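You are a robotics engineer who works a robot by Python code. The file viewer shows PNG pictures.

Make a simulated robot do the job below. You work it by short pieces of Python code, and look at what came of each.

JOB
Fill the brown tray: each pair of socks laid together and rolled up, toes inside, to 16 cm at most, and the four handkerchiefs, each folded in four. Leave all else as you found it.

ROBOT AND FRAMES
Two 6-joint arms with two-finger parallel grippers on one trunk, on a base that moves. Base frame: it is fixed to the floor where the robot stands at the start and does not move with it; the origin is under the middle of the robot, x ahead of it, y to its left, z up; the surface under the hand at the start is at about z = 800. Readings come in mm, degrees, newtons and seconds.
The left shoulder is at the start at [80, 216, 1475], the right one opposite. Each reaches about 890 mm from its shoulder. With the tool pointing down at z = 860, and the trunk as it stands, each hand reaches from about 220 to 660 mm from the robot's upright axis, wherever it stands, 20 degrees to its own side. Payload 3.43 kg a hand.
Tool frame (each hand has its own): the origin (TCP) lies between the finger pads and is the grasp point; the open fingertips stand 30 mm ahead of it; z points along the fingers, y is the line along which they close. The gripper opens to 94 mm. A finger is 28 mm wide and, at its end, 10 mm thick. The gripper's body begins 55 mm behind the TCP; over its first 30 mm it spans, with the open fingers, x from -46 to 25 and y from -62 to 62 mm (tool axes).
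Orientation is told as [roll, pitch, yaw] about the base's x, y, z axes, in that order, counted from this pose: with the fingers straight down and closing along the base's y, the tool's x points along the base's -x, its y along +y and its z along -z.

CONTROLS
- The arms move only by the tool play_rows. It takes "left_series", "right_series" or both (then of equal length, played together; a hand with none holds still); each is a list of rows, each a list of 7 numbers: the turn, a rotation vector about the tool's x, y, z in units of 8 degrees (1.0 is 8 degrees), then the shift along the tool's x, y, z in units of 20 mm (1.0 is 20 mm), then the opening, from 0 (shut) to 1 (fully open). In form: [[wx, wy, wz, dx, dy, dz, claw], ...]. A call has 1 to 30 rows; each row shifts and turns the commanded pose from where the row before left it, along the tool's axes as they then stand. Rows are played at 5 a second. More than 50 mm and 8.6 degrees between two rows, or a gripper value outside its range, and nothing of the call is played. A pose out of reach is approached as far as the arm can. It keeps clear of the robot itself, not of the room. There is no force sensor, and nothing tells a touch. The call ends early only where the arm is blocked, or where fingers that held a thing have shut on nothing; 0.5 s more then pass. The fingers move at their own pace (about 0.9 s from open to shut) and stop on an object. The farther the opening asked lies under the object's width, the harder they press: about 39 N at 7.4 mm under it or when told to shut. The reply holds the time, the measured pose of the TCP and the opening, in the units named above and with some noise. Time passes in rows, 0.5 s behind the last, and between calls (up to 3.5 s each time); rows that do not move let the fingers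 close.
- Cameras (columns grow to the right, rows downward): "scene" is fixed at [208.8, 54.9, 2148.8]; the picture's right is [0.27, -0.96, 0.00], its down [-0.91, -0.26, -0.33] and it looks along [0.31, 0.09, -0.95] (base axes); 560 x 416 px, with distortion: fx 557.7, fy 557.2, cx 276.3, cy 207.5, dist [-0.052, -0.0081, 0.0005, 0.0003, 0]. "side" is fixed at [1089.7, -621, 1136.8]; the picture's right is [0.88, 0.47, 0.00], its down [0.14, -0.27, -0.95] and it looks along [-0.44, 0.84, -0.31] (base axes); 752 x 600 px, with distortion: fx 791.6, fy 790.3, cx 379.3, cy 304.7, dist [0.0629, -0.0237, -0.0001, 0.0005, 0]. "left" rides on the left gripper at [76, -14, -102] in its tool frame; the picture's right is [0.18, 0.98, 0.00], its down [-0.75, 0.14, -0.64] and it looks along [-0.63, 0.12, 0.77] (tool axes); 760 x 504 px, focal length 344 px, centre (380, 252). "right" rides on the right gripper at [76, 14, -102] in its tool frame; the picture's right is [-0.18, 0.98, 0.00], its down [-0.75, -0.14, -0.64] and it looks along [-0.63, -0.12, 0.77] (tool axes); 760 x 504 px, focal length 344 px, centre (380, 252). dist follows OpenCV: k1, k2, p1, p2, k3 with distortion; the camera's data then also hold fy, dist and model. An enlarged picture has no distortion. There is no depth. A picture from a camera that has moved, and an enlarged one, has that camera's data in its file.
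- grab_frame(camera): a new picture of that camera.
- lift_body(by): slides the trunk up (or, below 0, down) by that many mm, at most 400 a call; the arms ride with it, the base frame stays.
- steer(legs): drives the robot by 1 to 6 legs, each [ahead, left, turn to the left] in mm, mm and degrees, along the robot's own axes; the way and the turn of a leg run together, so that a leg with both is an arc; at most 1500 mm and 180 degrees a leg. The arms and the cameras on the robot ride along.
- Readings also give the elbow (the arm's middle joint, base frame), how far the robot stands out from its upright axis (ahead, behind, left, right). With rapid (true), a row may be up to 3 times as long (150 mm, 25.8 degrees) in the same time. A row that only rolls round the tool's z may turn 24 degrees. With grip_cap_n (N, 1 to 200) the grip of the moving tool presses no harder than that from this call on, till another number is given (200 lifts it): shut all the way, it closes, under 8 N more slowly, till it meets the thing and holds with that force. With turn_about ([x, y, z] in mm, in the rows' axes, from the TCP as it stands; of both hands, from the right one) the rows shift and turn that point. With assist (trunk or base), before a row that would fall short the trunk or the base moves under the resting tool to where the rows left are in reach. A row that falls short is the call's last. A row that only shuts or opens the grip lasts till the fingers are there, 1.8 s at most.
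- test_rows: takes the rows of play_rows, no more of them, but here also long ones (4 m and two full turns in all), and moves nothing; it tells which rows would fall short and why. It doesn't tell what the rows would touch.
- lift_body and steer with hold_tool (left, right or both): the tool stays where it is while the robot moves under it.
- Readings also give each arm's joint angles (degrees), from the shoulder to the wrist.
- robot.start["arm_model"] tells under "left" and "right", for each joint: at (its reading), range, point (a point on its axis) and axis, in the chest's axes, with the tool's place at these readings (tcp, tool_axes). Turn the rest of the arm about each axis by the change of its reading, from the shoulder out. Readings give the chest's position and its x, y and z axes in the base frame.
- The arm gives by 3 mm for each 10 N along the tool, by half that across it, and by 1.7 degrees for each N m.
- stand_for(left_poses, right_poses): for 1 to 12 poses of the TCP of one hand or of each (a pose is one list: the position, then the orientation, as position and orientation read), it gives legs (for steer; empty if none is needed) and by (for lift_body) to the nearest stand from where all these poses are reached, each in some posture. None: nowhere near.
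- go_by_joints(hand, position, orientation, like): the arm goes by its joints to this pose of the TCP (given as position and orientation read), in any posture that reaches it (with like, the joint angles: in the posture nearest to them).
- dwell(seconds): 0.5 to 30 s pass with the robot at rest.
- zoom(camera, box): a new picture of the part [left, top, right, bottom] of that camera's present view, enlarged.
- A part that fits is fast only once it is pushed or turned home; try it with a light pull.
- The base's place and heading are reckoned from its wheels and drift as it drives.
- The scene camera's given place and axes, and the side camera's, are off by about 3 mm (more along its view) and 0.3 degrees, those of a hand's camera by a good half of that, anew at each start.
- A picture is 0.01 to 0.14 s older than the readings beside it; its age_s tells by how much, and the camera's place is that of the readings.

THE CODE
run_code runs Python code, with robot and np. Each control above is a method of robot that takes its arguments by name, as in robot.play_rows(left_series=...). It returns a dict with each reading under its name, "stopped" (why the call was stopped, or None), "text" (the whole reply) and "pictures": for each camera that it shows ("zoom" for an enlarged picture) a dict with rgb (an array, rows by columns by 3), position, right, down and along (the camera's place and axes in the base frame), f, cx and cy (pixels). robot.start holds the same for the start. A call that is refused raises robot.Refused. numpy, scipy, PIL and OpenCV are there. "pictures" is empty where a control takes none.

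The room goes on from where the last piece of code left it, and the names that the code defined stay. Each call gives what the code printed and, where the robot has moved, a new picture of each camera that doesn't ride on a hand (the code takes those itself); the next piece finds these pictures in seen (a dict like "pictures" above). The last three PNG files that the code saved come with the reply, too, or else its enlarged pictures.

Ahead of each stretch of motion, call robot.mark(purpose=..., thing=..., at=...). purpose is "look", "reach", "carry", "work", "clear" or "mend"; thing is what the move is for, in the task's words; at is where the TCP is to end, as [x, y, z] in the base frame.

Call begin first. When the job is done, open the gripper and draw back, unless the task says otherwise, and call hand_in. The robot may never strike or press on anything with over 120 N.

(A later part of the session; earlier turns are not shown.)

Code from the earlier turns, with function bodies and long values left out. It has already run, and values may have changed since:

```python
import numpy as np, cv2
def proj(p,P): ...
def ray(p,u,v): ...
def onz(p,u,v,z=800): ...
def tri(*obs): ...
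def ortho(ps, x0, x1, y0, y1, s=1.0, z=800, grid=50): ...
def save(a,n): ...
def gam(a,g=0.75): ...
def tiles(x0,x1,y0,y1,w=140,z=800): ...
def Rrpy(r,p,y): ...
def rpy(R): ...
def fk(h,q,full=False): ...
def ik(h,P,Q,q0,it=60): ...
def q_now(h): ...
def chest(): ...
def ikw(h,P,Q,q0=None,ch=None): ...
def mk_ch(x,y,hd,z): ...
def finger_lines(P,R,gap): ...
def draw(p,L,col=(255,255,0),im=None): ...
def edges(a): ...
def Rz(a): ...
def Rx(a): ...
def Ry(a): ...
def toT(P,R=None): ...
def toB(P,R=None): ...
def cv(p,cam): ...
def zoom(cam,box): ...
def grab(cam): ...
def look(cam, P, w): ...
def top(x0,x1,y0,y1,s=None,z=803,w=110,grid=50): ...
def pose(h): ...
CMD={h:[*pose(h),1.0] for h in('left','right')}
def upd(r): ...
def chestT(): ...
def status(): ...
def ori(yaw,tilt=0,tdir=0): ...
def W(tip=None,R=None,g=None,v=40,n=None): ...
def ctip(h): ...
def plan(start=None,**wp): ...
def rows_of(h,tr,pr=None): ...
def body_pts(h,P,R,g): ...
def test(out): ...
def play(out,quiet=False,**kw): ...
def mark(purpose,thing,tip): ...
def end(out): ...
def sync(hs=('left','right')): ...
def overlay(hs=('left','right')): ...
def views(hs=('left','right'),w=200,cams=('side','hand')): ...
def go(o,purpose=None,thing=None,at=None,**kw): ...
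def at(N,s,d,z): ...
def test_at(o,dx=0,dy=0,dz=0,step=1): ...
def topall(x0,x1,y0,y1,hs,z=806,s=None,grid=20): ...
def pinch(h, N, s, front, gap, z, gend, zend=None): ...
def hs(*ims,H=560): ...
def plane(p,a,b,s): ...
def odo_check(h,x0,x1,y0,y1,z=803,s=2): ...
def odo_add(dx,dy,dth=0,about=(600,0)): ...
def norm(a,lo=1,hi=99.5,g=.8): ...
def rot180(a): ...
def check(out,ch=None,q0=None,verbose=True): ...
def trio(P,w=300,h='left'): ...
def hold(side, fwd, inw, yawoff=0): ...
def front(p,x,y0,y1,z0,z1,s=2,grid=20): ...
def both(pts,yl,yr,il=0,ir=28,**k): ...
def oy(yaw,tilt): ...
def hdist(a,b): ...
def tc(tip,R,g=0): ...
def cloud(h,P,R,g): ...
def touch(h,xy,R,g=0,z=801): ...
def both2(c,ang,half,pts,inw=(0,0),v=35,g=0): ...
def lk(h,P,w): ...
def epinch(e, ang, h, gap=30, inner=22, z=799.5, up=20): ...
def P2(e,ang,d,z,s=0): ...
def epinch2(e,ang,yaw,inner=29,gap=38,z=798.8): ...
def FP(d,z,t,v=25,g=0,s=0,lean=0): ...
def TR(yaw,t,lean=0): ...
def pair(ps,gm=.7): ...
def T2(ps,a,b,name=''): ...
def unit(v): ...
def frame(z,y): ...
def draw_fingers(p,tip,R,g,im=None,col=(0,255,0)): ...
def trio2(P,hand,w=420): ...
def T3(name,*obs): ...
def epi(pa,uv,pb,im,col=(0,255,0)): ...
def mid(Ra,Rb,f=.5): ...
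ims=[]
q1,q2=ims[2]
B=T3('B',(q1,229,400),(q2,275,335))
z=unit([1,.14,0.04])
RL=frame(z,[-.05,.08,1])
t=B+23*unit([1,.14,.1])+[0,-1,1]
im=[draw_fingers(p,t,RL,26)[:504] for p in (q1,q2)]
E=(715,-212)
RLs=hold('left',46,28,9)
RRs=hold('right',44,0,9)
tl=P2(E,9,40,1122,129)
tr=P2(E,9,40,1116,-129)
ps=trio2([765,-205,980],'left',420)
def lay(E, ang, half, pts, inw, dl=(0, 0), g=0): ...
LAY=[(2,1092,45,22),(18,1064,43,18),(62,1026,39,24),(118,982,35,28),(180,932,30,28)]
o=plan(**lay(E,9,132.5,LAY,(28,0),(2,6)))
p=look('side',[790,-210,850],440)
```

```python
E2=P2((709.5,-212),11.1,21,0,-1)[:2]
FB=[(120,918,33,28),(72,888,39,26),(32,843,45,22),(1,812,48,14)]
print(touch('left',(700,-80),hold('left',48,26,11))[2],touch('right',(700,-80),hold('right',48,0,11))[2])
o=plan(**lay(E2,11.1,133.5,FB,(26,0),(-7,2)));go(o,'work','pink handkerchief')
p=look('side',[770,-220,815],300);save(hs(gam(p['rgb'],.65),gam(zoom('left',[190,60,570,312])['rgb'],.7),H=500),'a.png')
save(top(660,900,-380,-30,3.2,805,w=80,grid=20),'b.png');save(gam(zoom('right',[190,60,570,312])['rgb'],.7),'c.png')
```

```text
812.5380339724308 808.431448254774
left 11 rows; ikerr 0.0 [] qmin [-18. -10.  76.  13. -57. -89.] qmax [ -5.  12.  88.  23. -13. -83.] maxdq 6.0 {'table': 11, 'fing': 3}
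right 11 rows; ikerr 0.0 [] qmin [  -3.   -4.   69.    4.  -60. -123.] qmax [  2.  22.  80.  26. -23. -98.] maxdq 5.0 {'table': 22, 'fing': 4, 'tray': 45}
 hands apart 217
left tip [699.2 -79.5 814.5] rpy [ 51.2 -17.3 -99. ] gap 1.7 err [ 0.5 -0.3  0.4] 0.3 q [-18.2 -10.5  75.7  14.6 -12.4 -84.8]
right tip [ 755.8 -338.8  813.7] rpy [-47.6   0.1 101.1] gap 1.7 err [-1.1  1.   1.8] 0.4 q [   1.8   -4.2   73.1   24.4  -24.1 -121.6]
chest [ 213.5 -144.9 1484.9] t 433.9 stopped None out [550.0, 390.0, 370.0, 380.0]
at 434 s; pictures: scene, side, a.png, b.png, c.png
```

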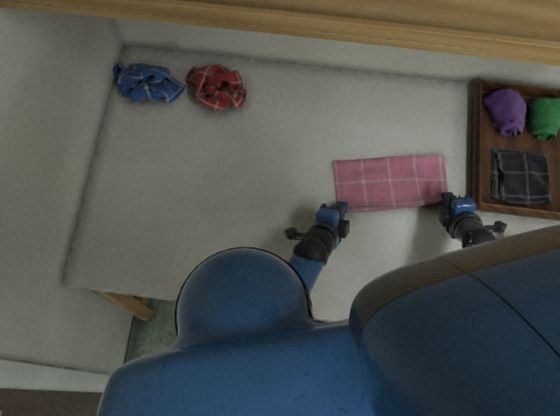

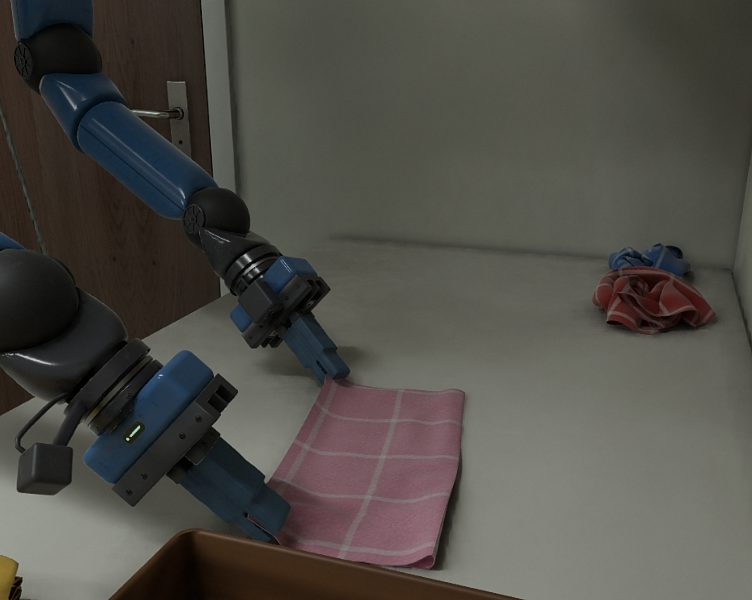

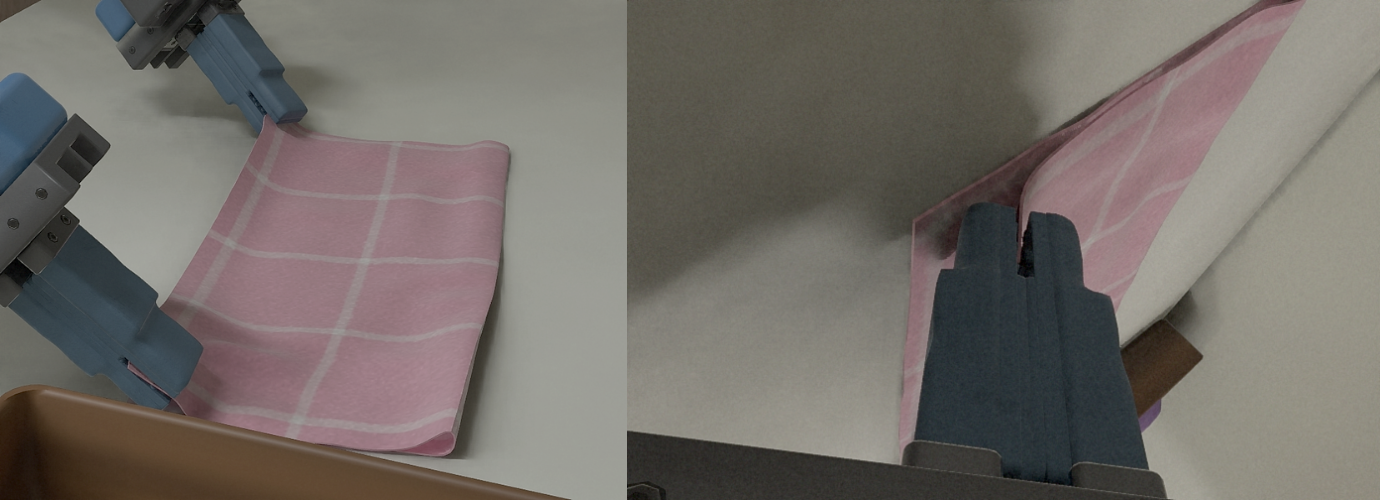

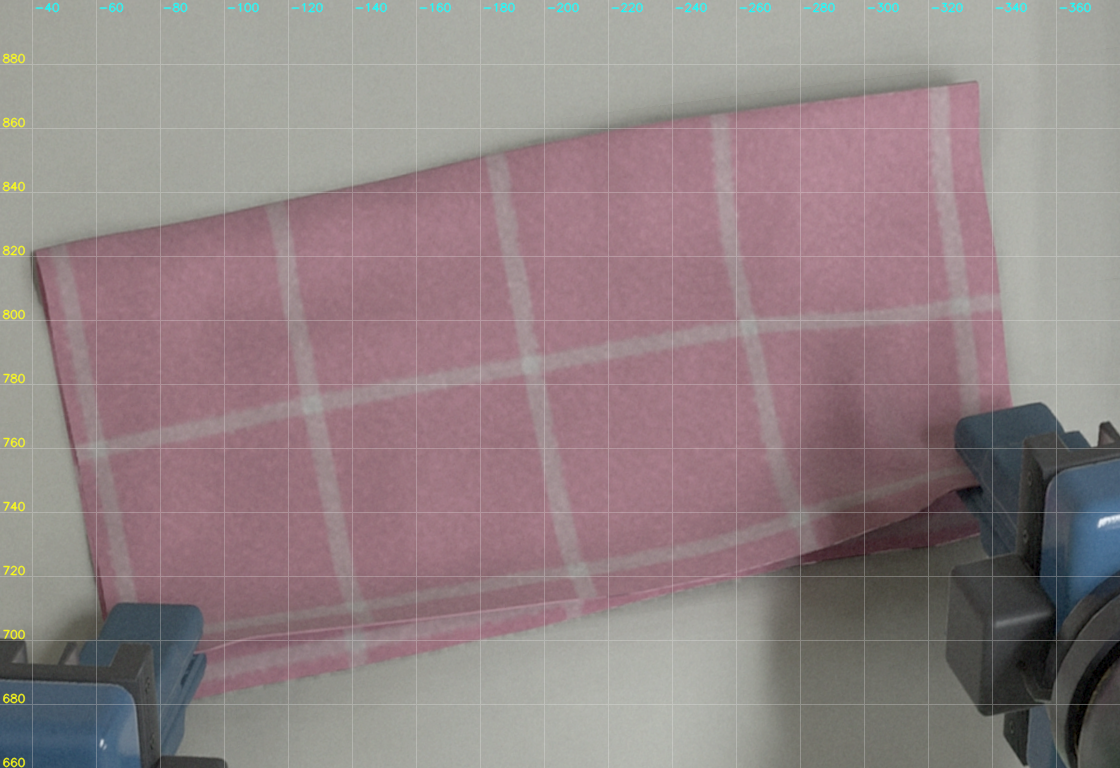

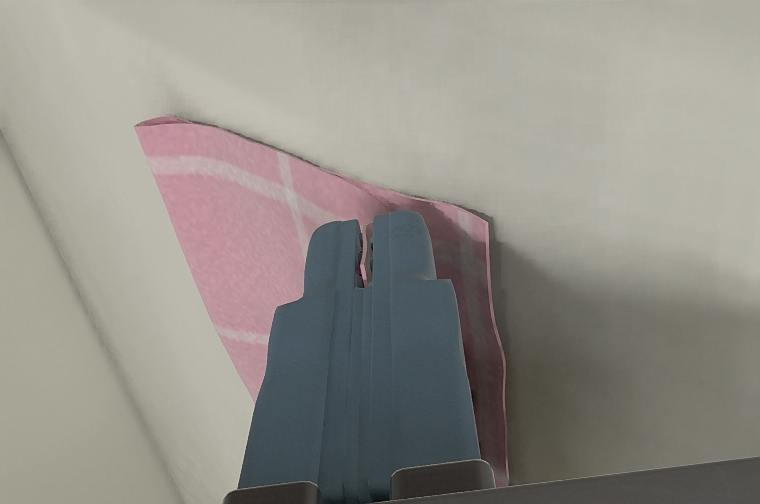

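```python
def release_strip(E2,ang,half,inw,dl):
    a=lay(E2,ang,half,[(-2,812,48)],inw,dl,g=14);b=lay(E2,ang,half,[(-38,840,46,20)],inw,dl,g=16)
    for h in a: a[h][0]['n']=2;a[h]+=b[h]
    return plan(**a)
o=release_strip(E2,11.1,133.5,(26,0),(-7,2));go(o,'clear','pink handkerchief')
r=robot.lift_body(by=-175,hold_tool='both');upd(r);sync();status()
p=look('side',[780,-220,815],330);save(gam(p['rgb'],.65),'a.png')
save(top(660,900,-380,-30,3.2,803,w=80,grid=20),'b.png')
```

```text
left 5 rows; ikerr 0.0 [] qmin [-23. -17.  76.  -1. -19. -82.] qmax [-18. -11.  88.  12. -12. -66.] maxdq 7.0 {'table': 11, 'fing': -1}
right 5 rows; ikerr 0.0 [] qmin [   2.  -11.   72.   21.  -32. -123.] qmax [   4.   -4.   86.   26.  -23. -119.] maxdq 7.0 {'table': 22, 'fing': 0, 'tray': 47}
 hands apart 217
left tip [660.9 -86.8 842.8] rpy [ 49.2 -17.8 -98.3] gap 14.2 err [ 0.4 -0.1  0.8] 0.2 q [-22.9 -17.5  88.4  -0.5 -19.4 -66.4]
right tip [ 716.9 -346.9  841.7] rpy [-46.1   0.  101.1] gap 14.5 err [-1.8  0.3  1.7] 0.1 q [   3.7  -11.7   86.8   21.1  -31.8 -118.8]
chest [ 213.4 -144.9 1484.9] t 436.4 stopped None out [520.0, 390.0, 370.0, 380.0]
left tip [660.6 -86.7 843.3] rpy [ 49.2 -17.8 -98.3] gap 14.2 err [0. 0. 0.] 0.0 q [-22.9 -22.5 124.   -0.2 -50.  -66.8]
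right tip [ 717.8 -346.8  842.5] rpy [-46.    0.  101.1] gap 14.5 err [0. 0. 0.] 0.0 q [   3.7  -14.4  120.8   12.3  -61.9 -106.5]
chest [ 213.6 -145.  1311.7] t 439.4 stopped None out [520.0, 390.0, 370.0, 380.0]
at 439 s; pictures: scene, side, a.png, b.png
```

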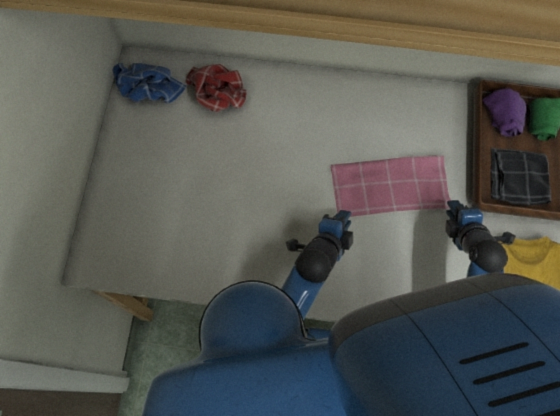

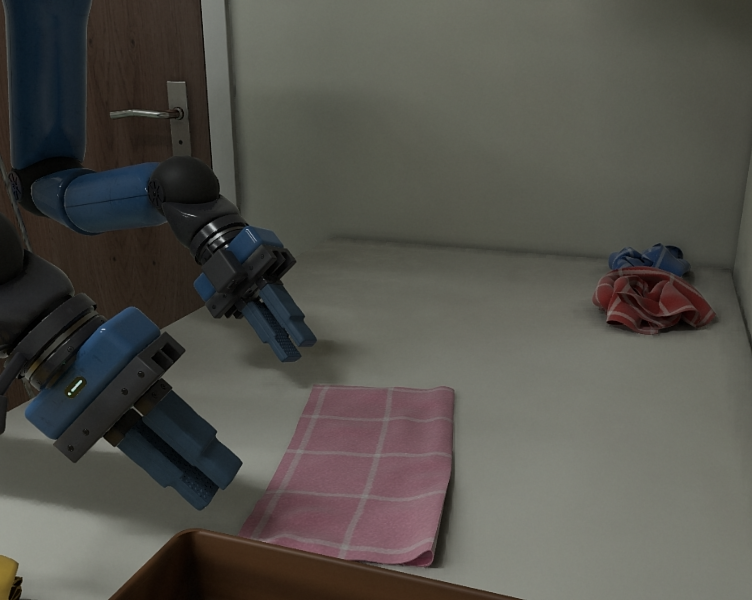

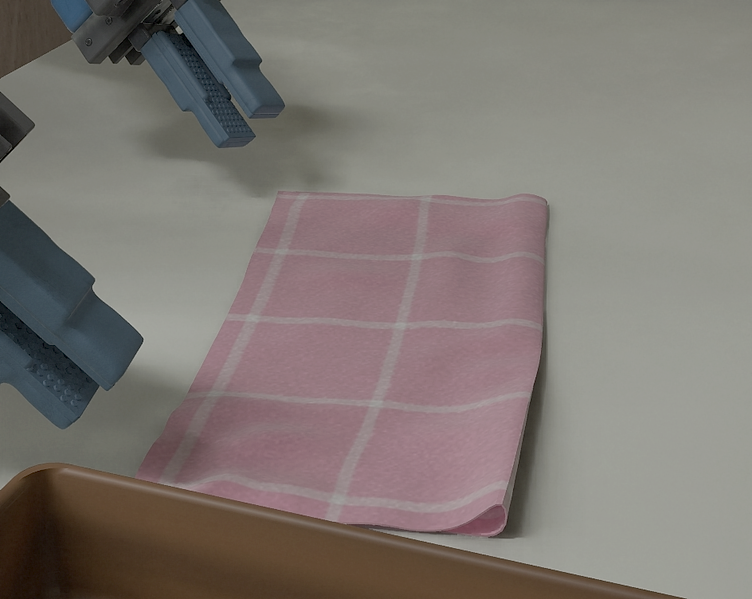

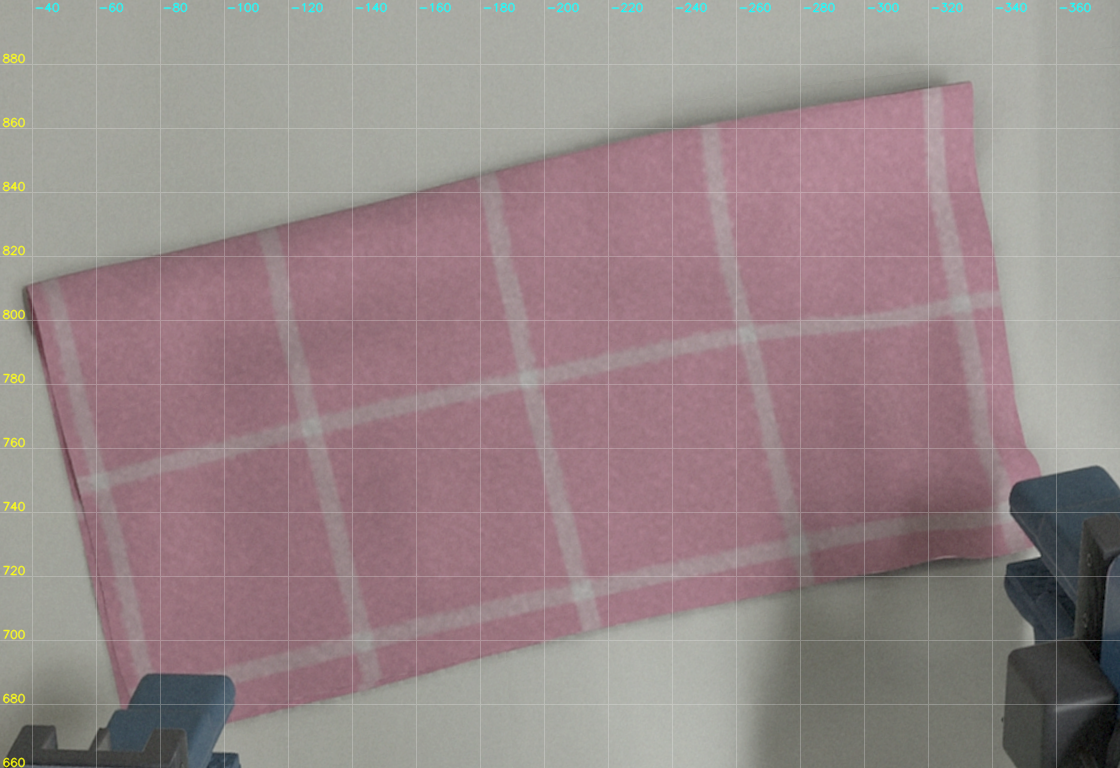

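```python
e=(801,-343);ang=100
wr=[W((742,-345,868),ori(68,30,12),28,v=35),W(P2(e,ang,9,838),ori(ang-90,3,ang),38,v=35)]
wl=[W((672,5,885),hold('left',44,16,8),26,v=35),W((720,200,905),hold('left',40,4,0),36,v=45)]
pin=epinch2(e,ang,ang-90,inner=28,z=798.5)[1:]+[W(P2(e,ang,29,815),ori(11,0),0,v=10)]
o=plan(right=wr+pin,left=wl+[W() for _ in pin])
go(o,'reach','pink handkerchief',at=P2(e,ang,27,800))
save(hs(gam(zoom('right',[190,60,570,312])['rgb'],.7),gam(look('side',[800,-325,810],170)['rgb'],.65),H=560),'a.png')
```

```text
right 24 rows; ikerr 0.0 [] qmin [  -6.  -12.   76.   -0. -109.  -96.] qmax [  2.  27. 122.   9. -69.  -6.] maxdq 9.0 {'table': 70, 'fing': -2, 'tray': 31}
left 24 rows; ikerr 0.0 [] qmin [ -20.  -23.  124.    1.  -87. -114.] qmax [ 29.  -2. 134.  22. -54. -70.] maxdq 7.0 {'table': 57, 'fing': 37}
 hands apart 225
left tip [721.  199.7 903.3] rpy [ 40.   -3.3 -92.7] gap 34.3 err [ 1.  -0.2 -1.7] 0.3 q [  28.4   -2.3  123.9   21.5  -87.1 -113.9]
right tip [ 795.9 -313.6  814. ] rpy [ 0.1  0.3 11. ] gap 2.3 err [ 0.1  0.8 -1. ] 0.3 q [  -5.7   25.8   79.5    0.  -105.5   -5.6]
chest [ 213.7 -144.9 1311.8] t 444.8 stopped None out [630.0, 390.0, 460.0, 380.0]
at 445 s; pictures: scene, side, a.png
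```

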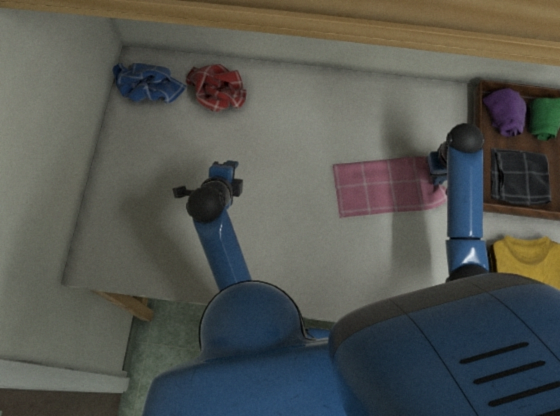

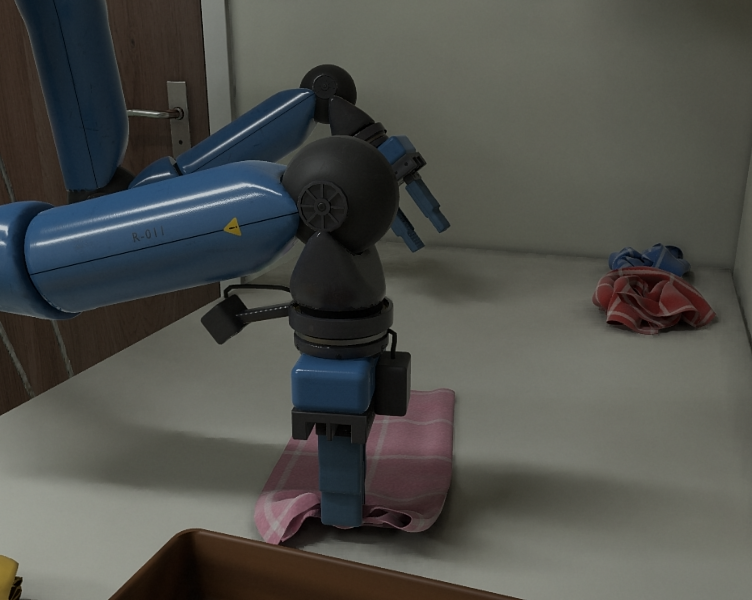

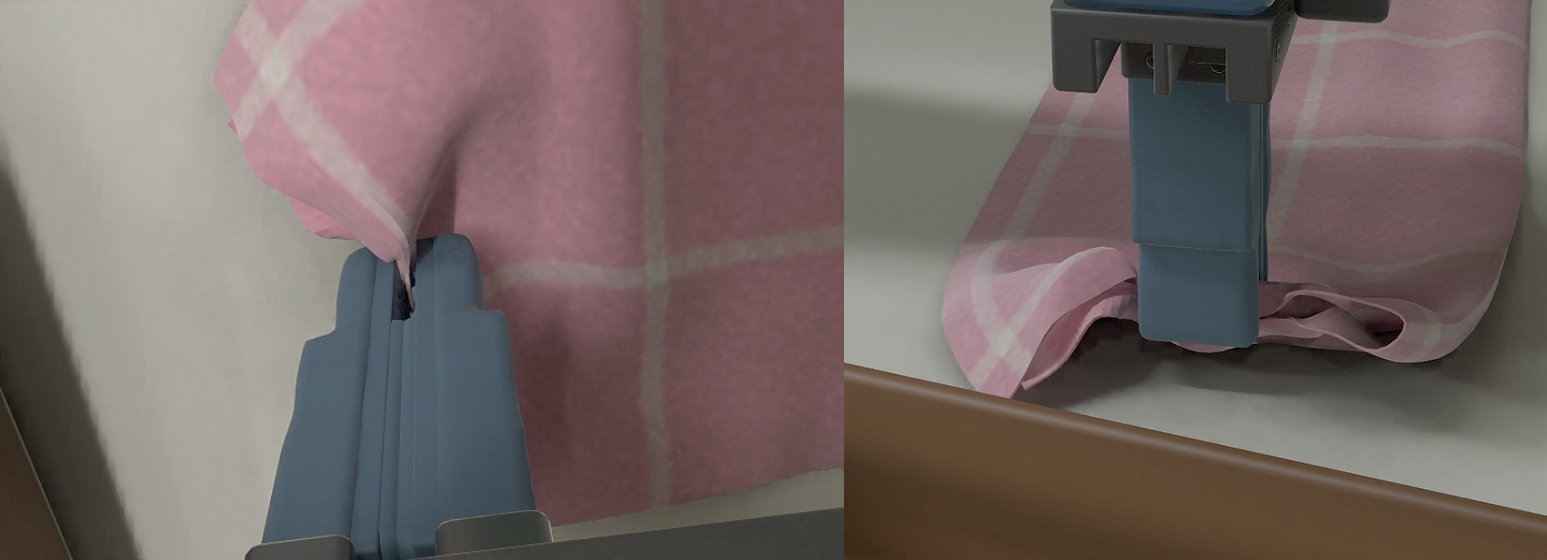

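```python
f0=(744,-75);fa=-78
o=plan(right=[FP(236,846,3,20),FP(195,874,10,lean=3),FP(132,886,17,lean=4),FP(78,874,23,lean=3),FP(36,843,29,20),FP(1,815,33,14)])
go(o,'work','pink handkerchief')
save(hs(gam(grab('right')['rgb'],.7),gam(look('side',[760,-130,815],230)['rgb'],.65),H=560),'a.png')
save(topall(650,880,-290,-30,['right'],z=806,s=2.8),'c.png')
```

```text
right 15 rows; ikerr 0.0 [] qmin [ -44.   25.   41.  -28. -115.   -6.] qmax [  -7.   44.   91.   -2. -102.   30.] maxdq 7.0 {'table': 52, 'fing': 9, 'tray': 79}
left tip [720.9 199.5 903.2] rpy [ 40.   -3.3 -92.7] gap 34.3 err [ 0.9 -0.4 -1.8] 0.3 q [  28.4   -2.3  123.9   21.5  -87.1 -113.9]
right tip [743.8 -75.8 814.3] rpy [-32.6   0.   12. ] gap 2.3 err [-0.4 -0.  -0.6] 0.4 q [ -44.3   43.5   41.9  -27.9 -102.5   29.9]
chest [ 213.7 -145.1 1311.8] t 448.5 stopped None out [570.0, 390.0, 460.0, 380.0]
at 448 s; pictures: scene, side, a.png, c.png
```

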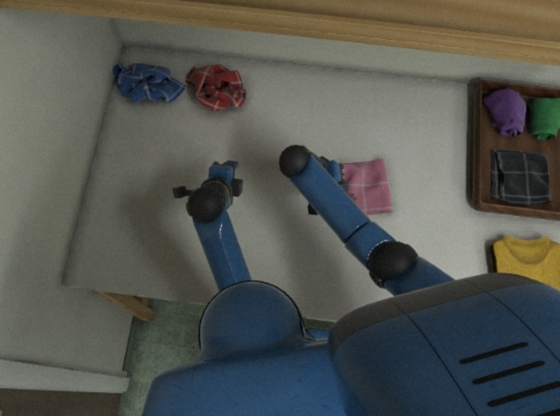

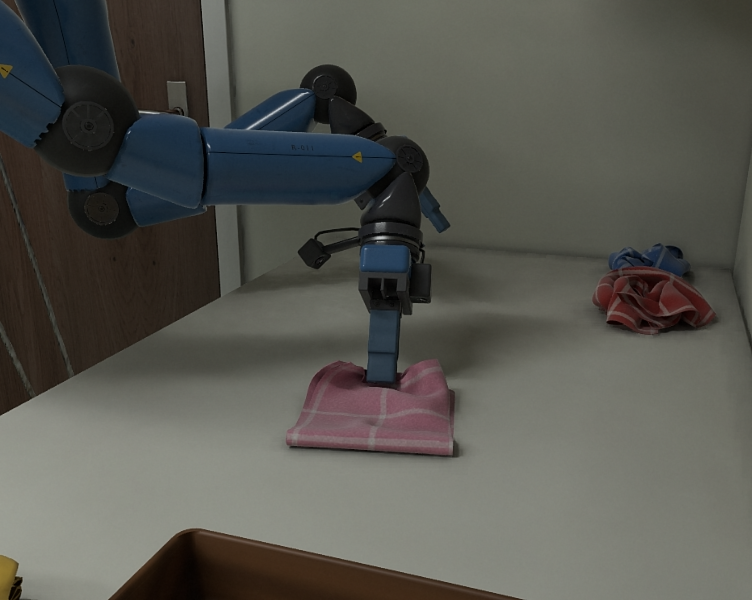

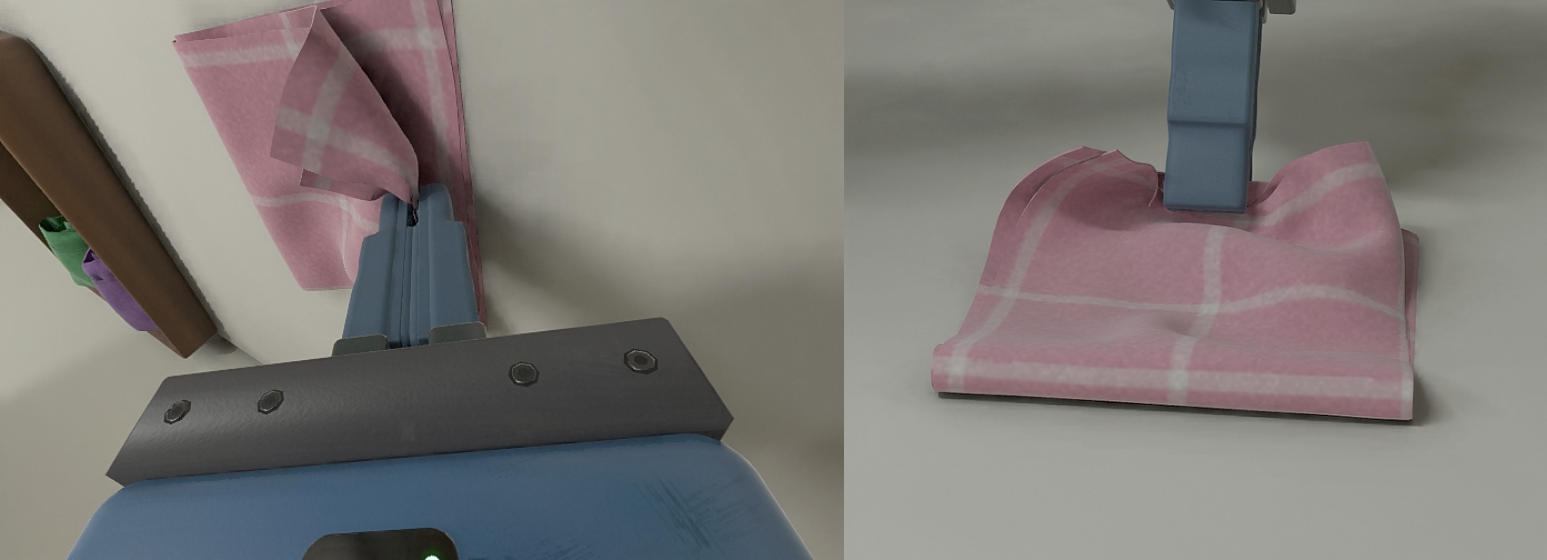

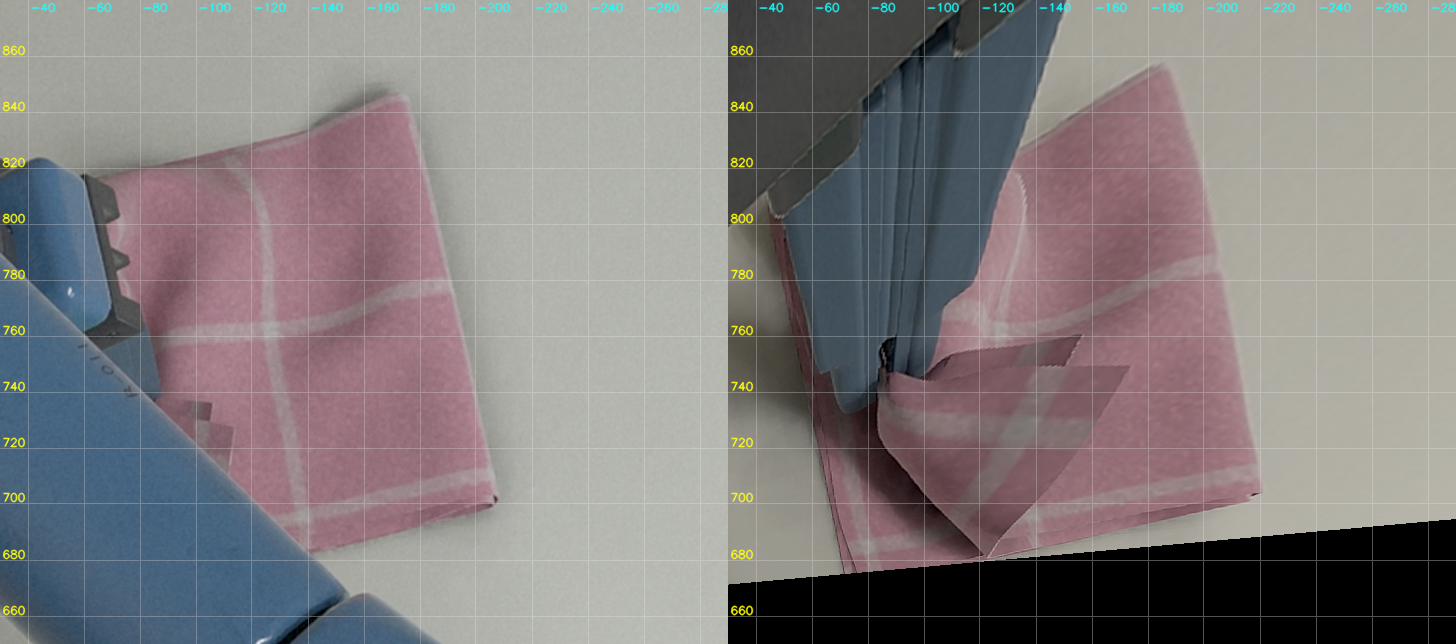

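```python
o=plan(right=[W(P2(f0,fa,1,815),ori(12,32,fa),14,n=2),FP(-14,816,28,12,g=16),FP(-28,826,21,16,g=18),FP(-22,862,9,22,g=24,lean=3)])
go(o,'clear','pink handkerchief')
save(hs(gam(grab('right')['rgb'],.7),gam(look('side',[760,-130,815],230)['rgb'],.65),H=560),'a.png')
save(topall(650,880,-290,-30,['right'],z=806,s=2.8),'c.png')
```

```text
right 6 rows; ikerr 0.0 [] qmin [ -44.   34.   42.  -28. -109.   24.] qmax [ -39.   44.   74.  -10. -102.   30.] maxdq 12.0 {'table': 53, 'fing': 5}
left tip [720.9 199.7 903.2] rpy [ 40.   -3.3 -92.7] gap 34.3 err [ 0.9 -0.2 -1.8] 0.3 q [  28.4   -2.3  123.9   21.5  -87.1 -113.9]
right tip [738.7 -53.5 861.4] rpy [-8.9 -2.9 12.2] gap 24.4 err [-0.7 -0.1 -0.6] 0.2 q [ -38.9   33.9   73.9   -9.8 -108.9   23.5]
chest [ 213.6 -144.9 1311.8] t 450.4 stopped None out [570.0, 390.0, 460.0, 380.0]
at 450 s; pictures: scene, side, a.png, c.png
```

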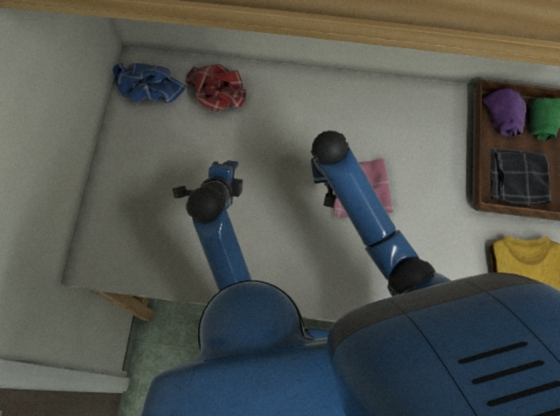

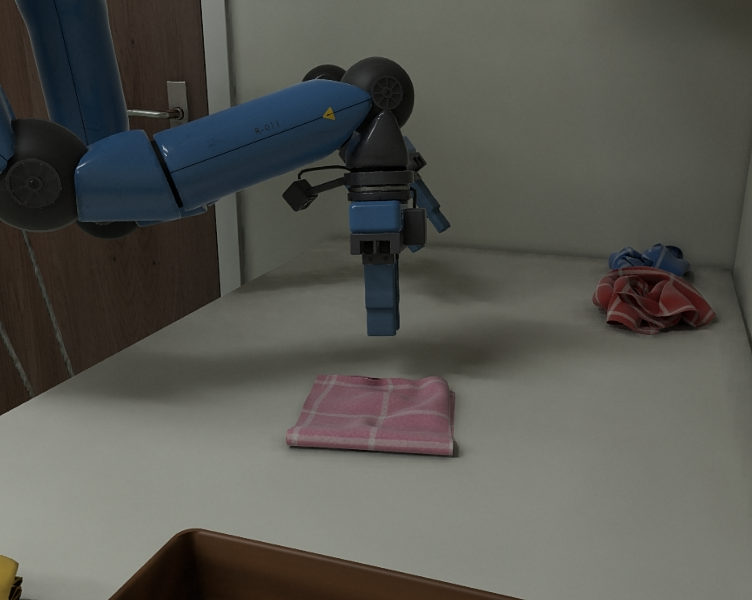

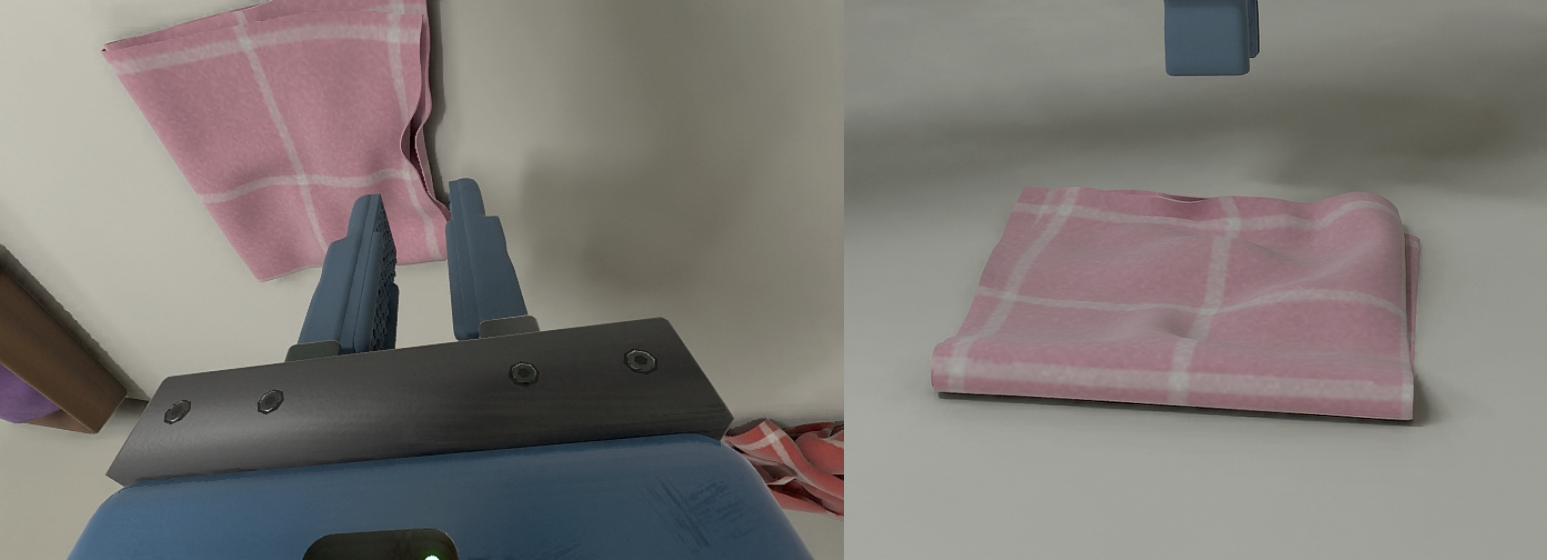

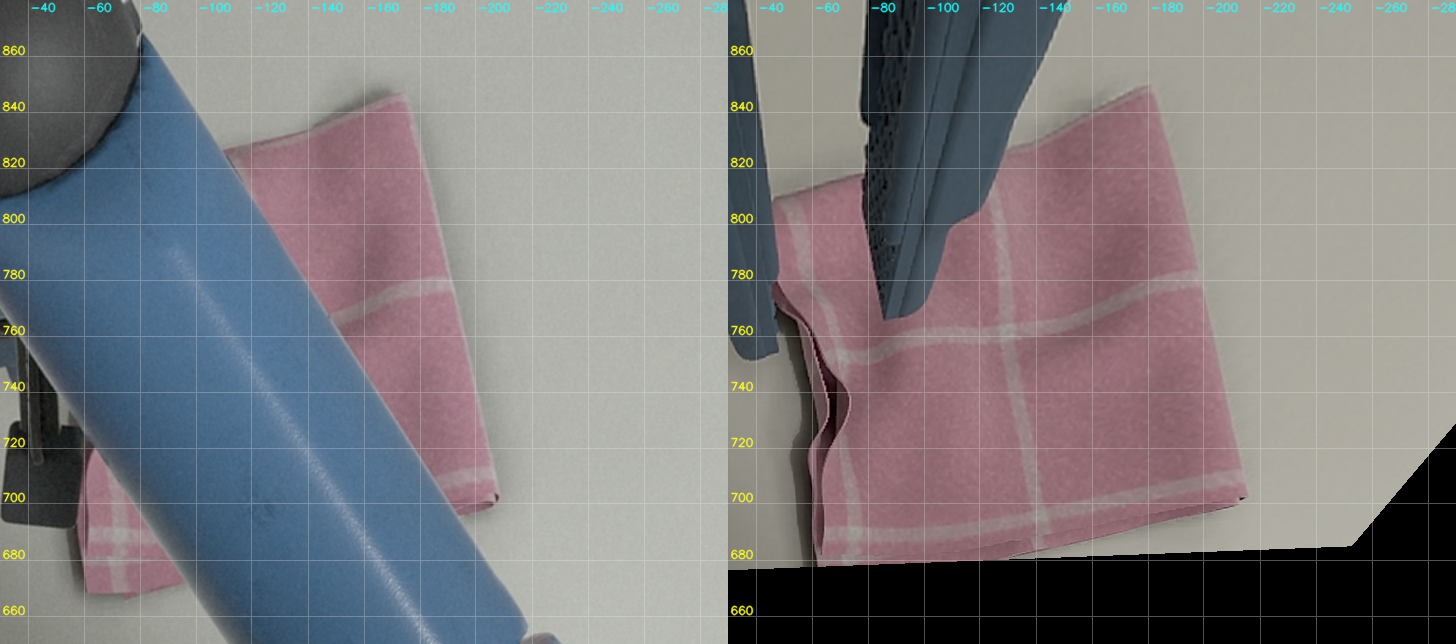

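```python
def take_square(e,ang,thing):
    yw=ang-90;R1=ori(yw,4,ang)
    o=plan(right=[W(P2(e,ang,40,858),Rz(yw)@Ry(-4)@Rz(-yw)@ori(yw,0),34,v=38),W(P2(e,ang,4,824),R1,34,v=25),W(P2(e,ang,4,800.3),R1,34,v=11),W(P2(e,ang,14,800.3),R1,13,n=3),W(P2(e,ang,18,800.3),R1,0,n=1),W(None,None,0,n=1),W(P2(e,ang,12,822),ori(yw-1,18,ang),0,v=14)])
    go(o,'reach',thing,at=P2(e,ang,18,800))
    save(hs(gam(grab('right')['rgb'],.7),gam(look('side',P2(e,ang,40,815),230)['rgb'],.65),H=560),'a.png')
take_square((772.5,-192),102.5,'pink handkerchief')
```

```text
right 14 rows; ikerr 0.0 [] qmin [ -33.   25.   77.   -7. -110.    6.] qmax [ -13.   30.   87.   19. -102.   18.] maxdq 8.0 {'table': 78, 'fing': -1}
left tip [721.2 199.9 903.4] rpy [ 40.   -3.3 -92.7] gap 34.3 err [ 1.2  0.1 -1.6] 0.3 q [  28.5   -2.2  123.9   21.5  -87.1 -113.9]
right tip [ 769.1 -180.1  821.1] rpy [17.8  0.3 11.5] gap 2.6 err [-0.8  0.3 -0.8] 0.2 q [ -13.1   25.3   79.5   18.4 -103.9    5.8]
chest [ 213.6 -144.9 1311.8] t 459.1 stopped None out [620.0, 390.0, 460.0, 380.0]
at 459 s; pictures: scene, side, a.png
```

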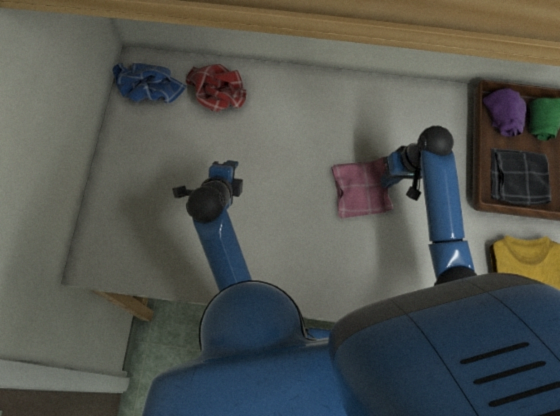

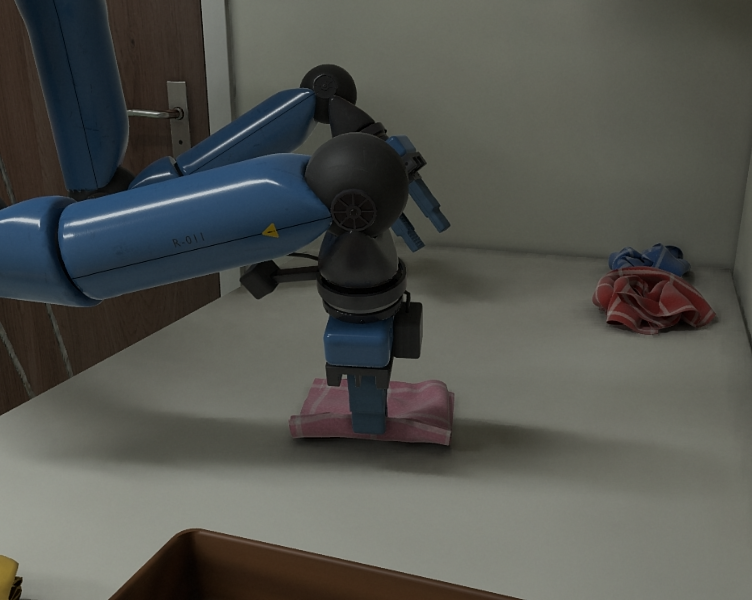

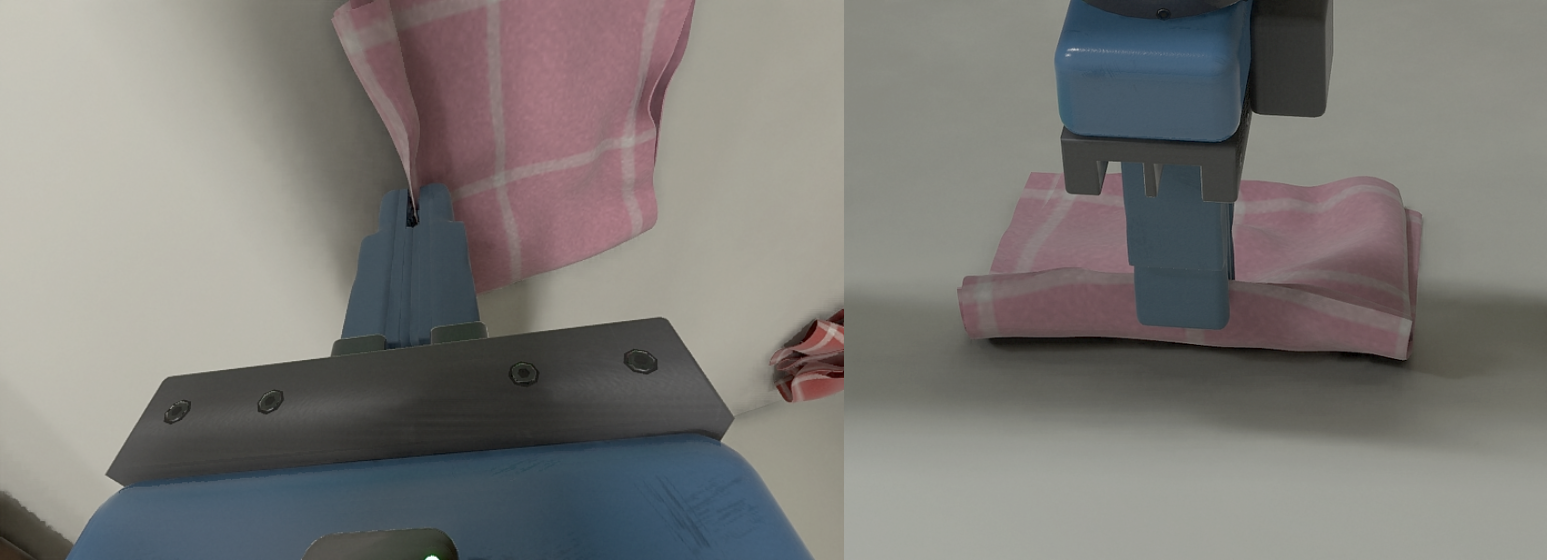

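```python
def to_tray(thing,yf,zf,x=840):
    p=CMD['right'][0]+30*CMD['right'][1][:,2]
    o=plan(right=[W((p[0]+28,p[1]-85,858),TR(12,30),0,v=25),W((x-14,-365,888),TR(8,32,2),0,v=30),W((x-2,-450,896),TR(2,31,3),0,v=30),W((x,yf+56,892),TR(0,28,2),0,v=25),W((x,yf+20,858),TR(0,24,2),0,v=20),W((x,yf,zf),TR(0,20,2),0,v=16)])
    go(o,'carry',thing)
    save(gam(grab('right')['rgb'],.7),'a.png');save(topall(700,1000,-690,-400,['right'],z=zf-8,s=2.4),'c.png')
to_tray('pink handkerchief',-582,826)
```

```text
right 19 rows; ikerr 0.0 [] qmin [  -9.   26.   33.   18. -112.  -30.] qmax [ 29.  51.  79.  33. -93.   3.] maxdq 5.0 {'table': 83, 'fing': 22, 'tray': 34}
left tip [721.2 199.8 903.3] rpy [ 40.   -3.3 -92.7] gap 34.3 err [ 1.3 -0.  -1.7] 0.3 q [  28.5   -2.3  123.9   21.5  -87.1 -113.9]
right tip [ 839.6 -582.9  824.6] rpy [20.1 -2.1  0.2] gap 2.6 err [-0.4 -0.9 -1.4] 0.2 q [ 28.9  51.5  32.6  18.4 -92.4 -30.4]
chest [ 213.8 -145.  1311.8] t 463.4 stopped None out [680.0, 390.0, 460.0, 580.0]
at 463 s; pictures: scene, side, a.png, c.png
```

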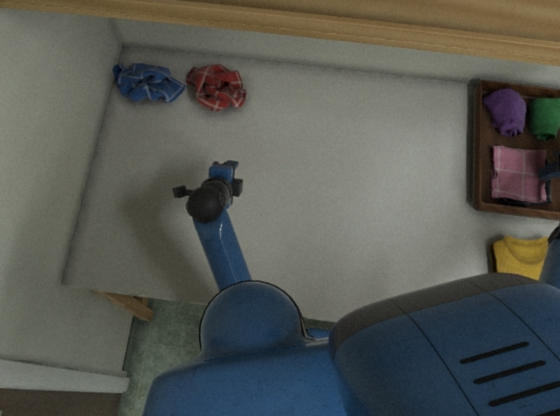

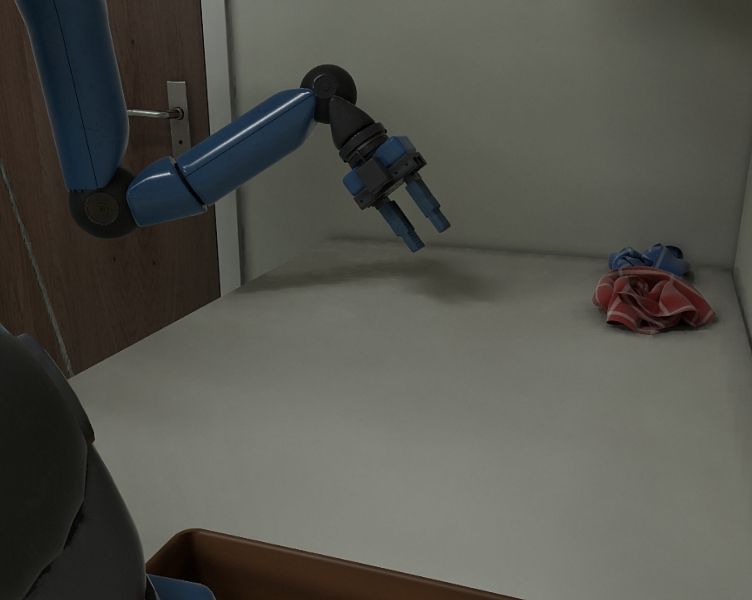

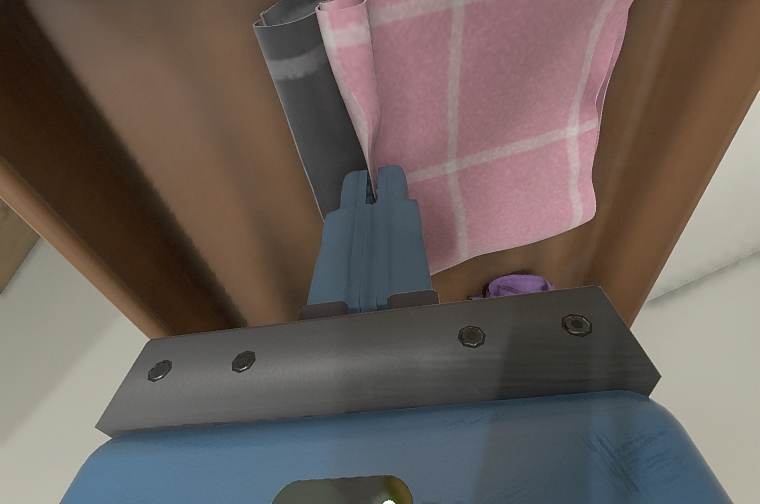

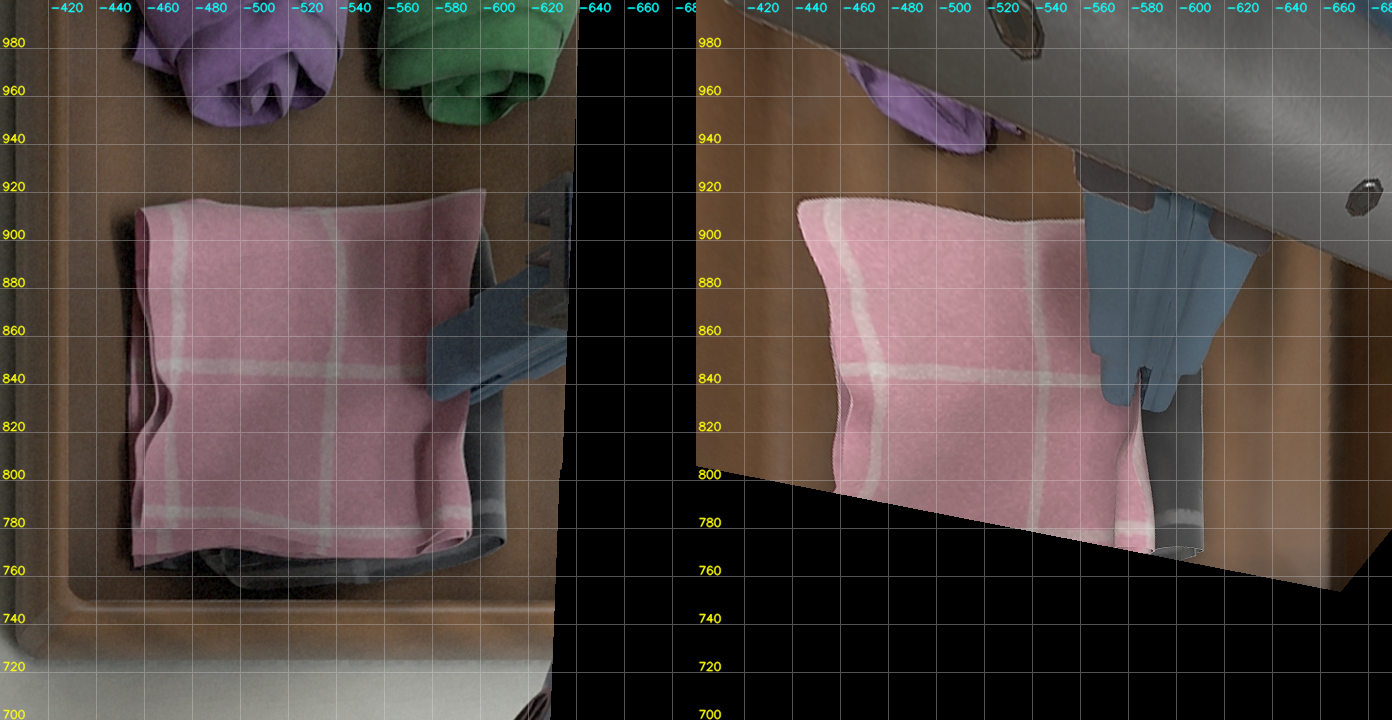

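```python
def leave_tray(thing,yf,zf,x=840):
    o=plan(right=[W((x,yf-3,zf-4),TR(0,17,2),0,v=8),W((x,yf-4,zf-4),TR(0,15,2),14,n=2),W((x,yf-19,zf+1),TR(0,10,2),16,v=12),W((x-3,yf-22,zf+34),TR(0,5,5),20,v=22),W((800,-520,915),TR(12,0,17),28,v=40)])
    go(o,'clear',thing);save(topall(700,1000,-690,-400,['right'],z=zf-8,s=2.4),'c.png')
leave_tray('pink handkerchief',-582,826)
save(top(895,1110,190,600,3.6,806,w=70,grid=20),'a.png')
save(pair([look('side',[1000,330,815],260),grab('left')]),'b.png')
```

```text
right 9 rows; ikerr 0.0 [] qmin [  19.   24.   37.    6. -107.  -29.] qmax [ 28.  49.  99.  16. -93. -26.] maxdq 13.0 {'table': 84, 'fing': 17, 'tray': 35}
left tip [720.9 200.2 903.3] rpy [ 40.   -3.3 -92.7] gap 34.3 err [ 0.9  0.3 -1.7] 0.3 q [  28.5   -2.3  123.9   21.5  -87.1 -113.9]
right tip [ 799.2 -520.2  914.4] rpy [ -3.5 -16.5  12.7] gap 28.7 err [-0.7 -0.3 -0.6] 0.3 q [  19.6   24.1   99.2    6.1 -107.3  -29.5]
chest [ 213.2 -144.5 1311.8] t 466.1 stopped None out [610.0, 390.0, 460.0, 420.0]
at 466 s; pictures: scene, side, c.png, a.png, b.png
```

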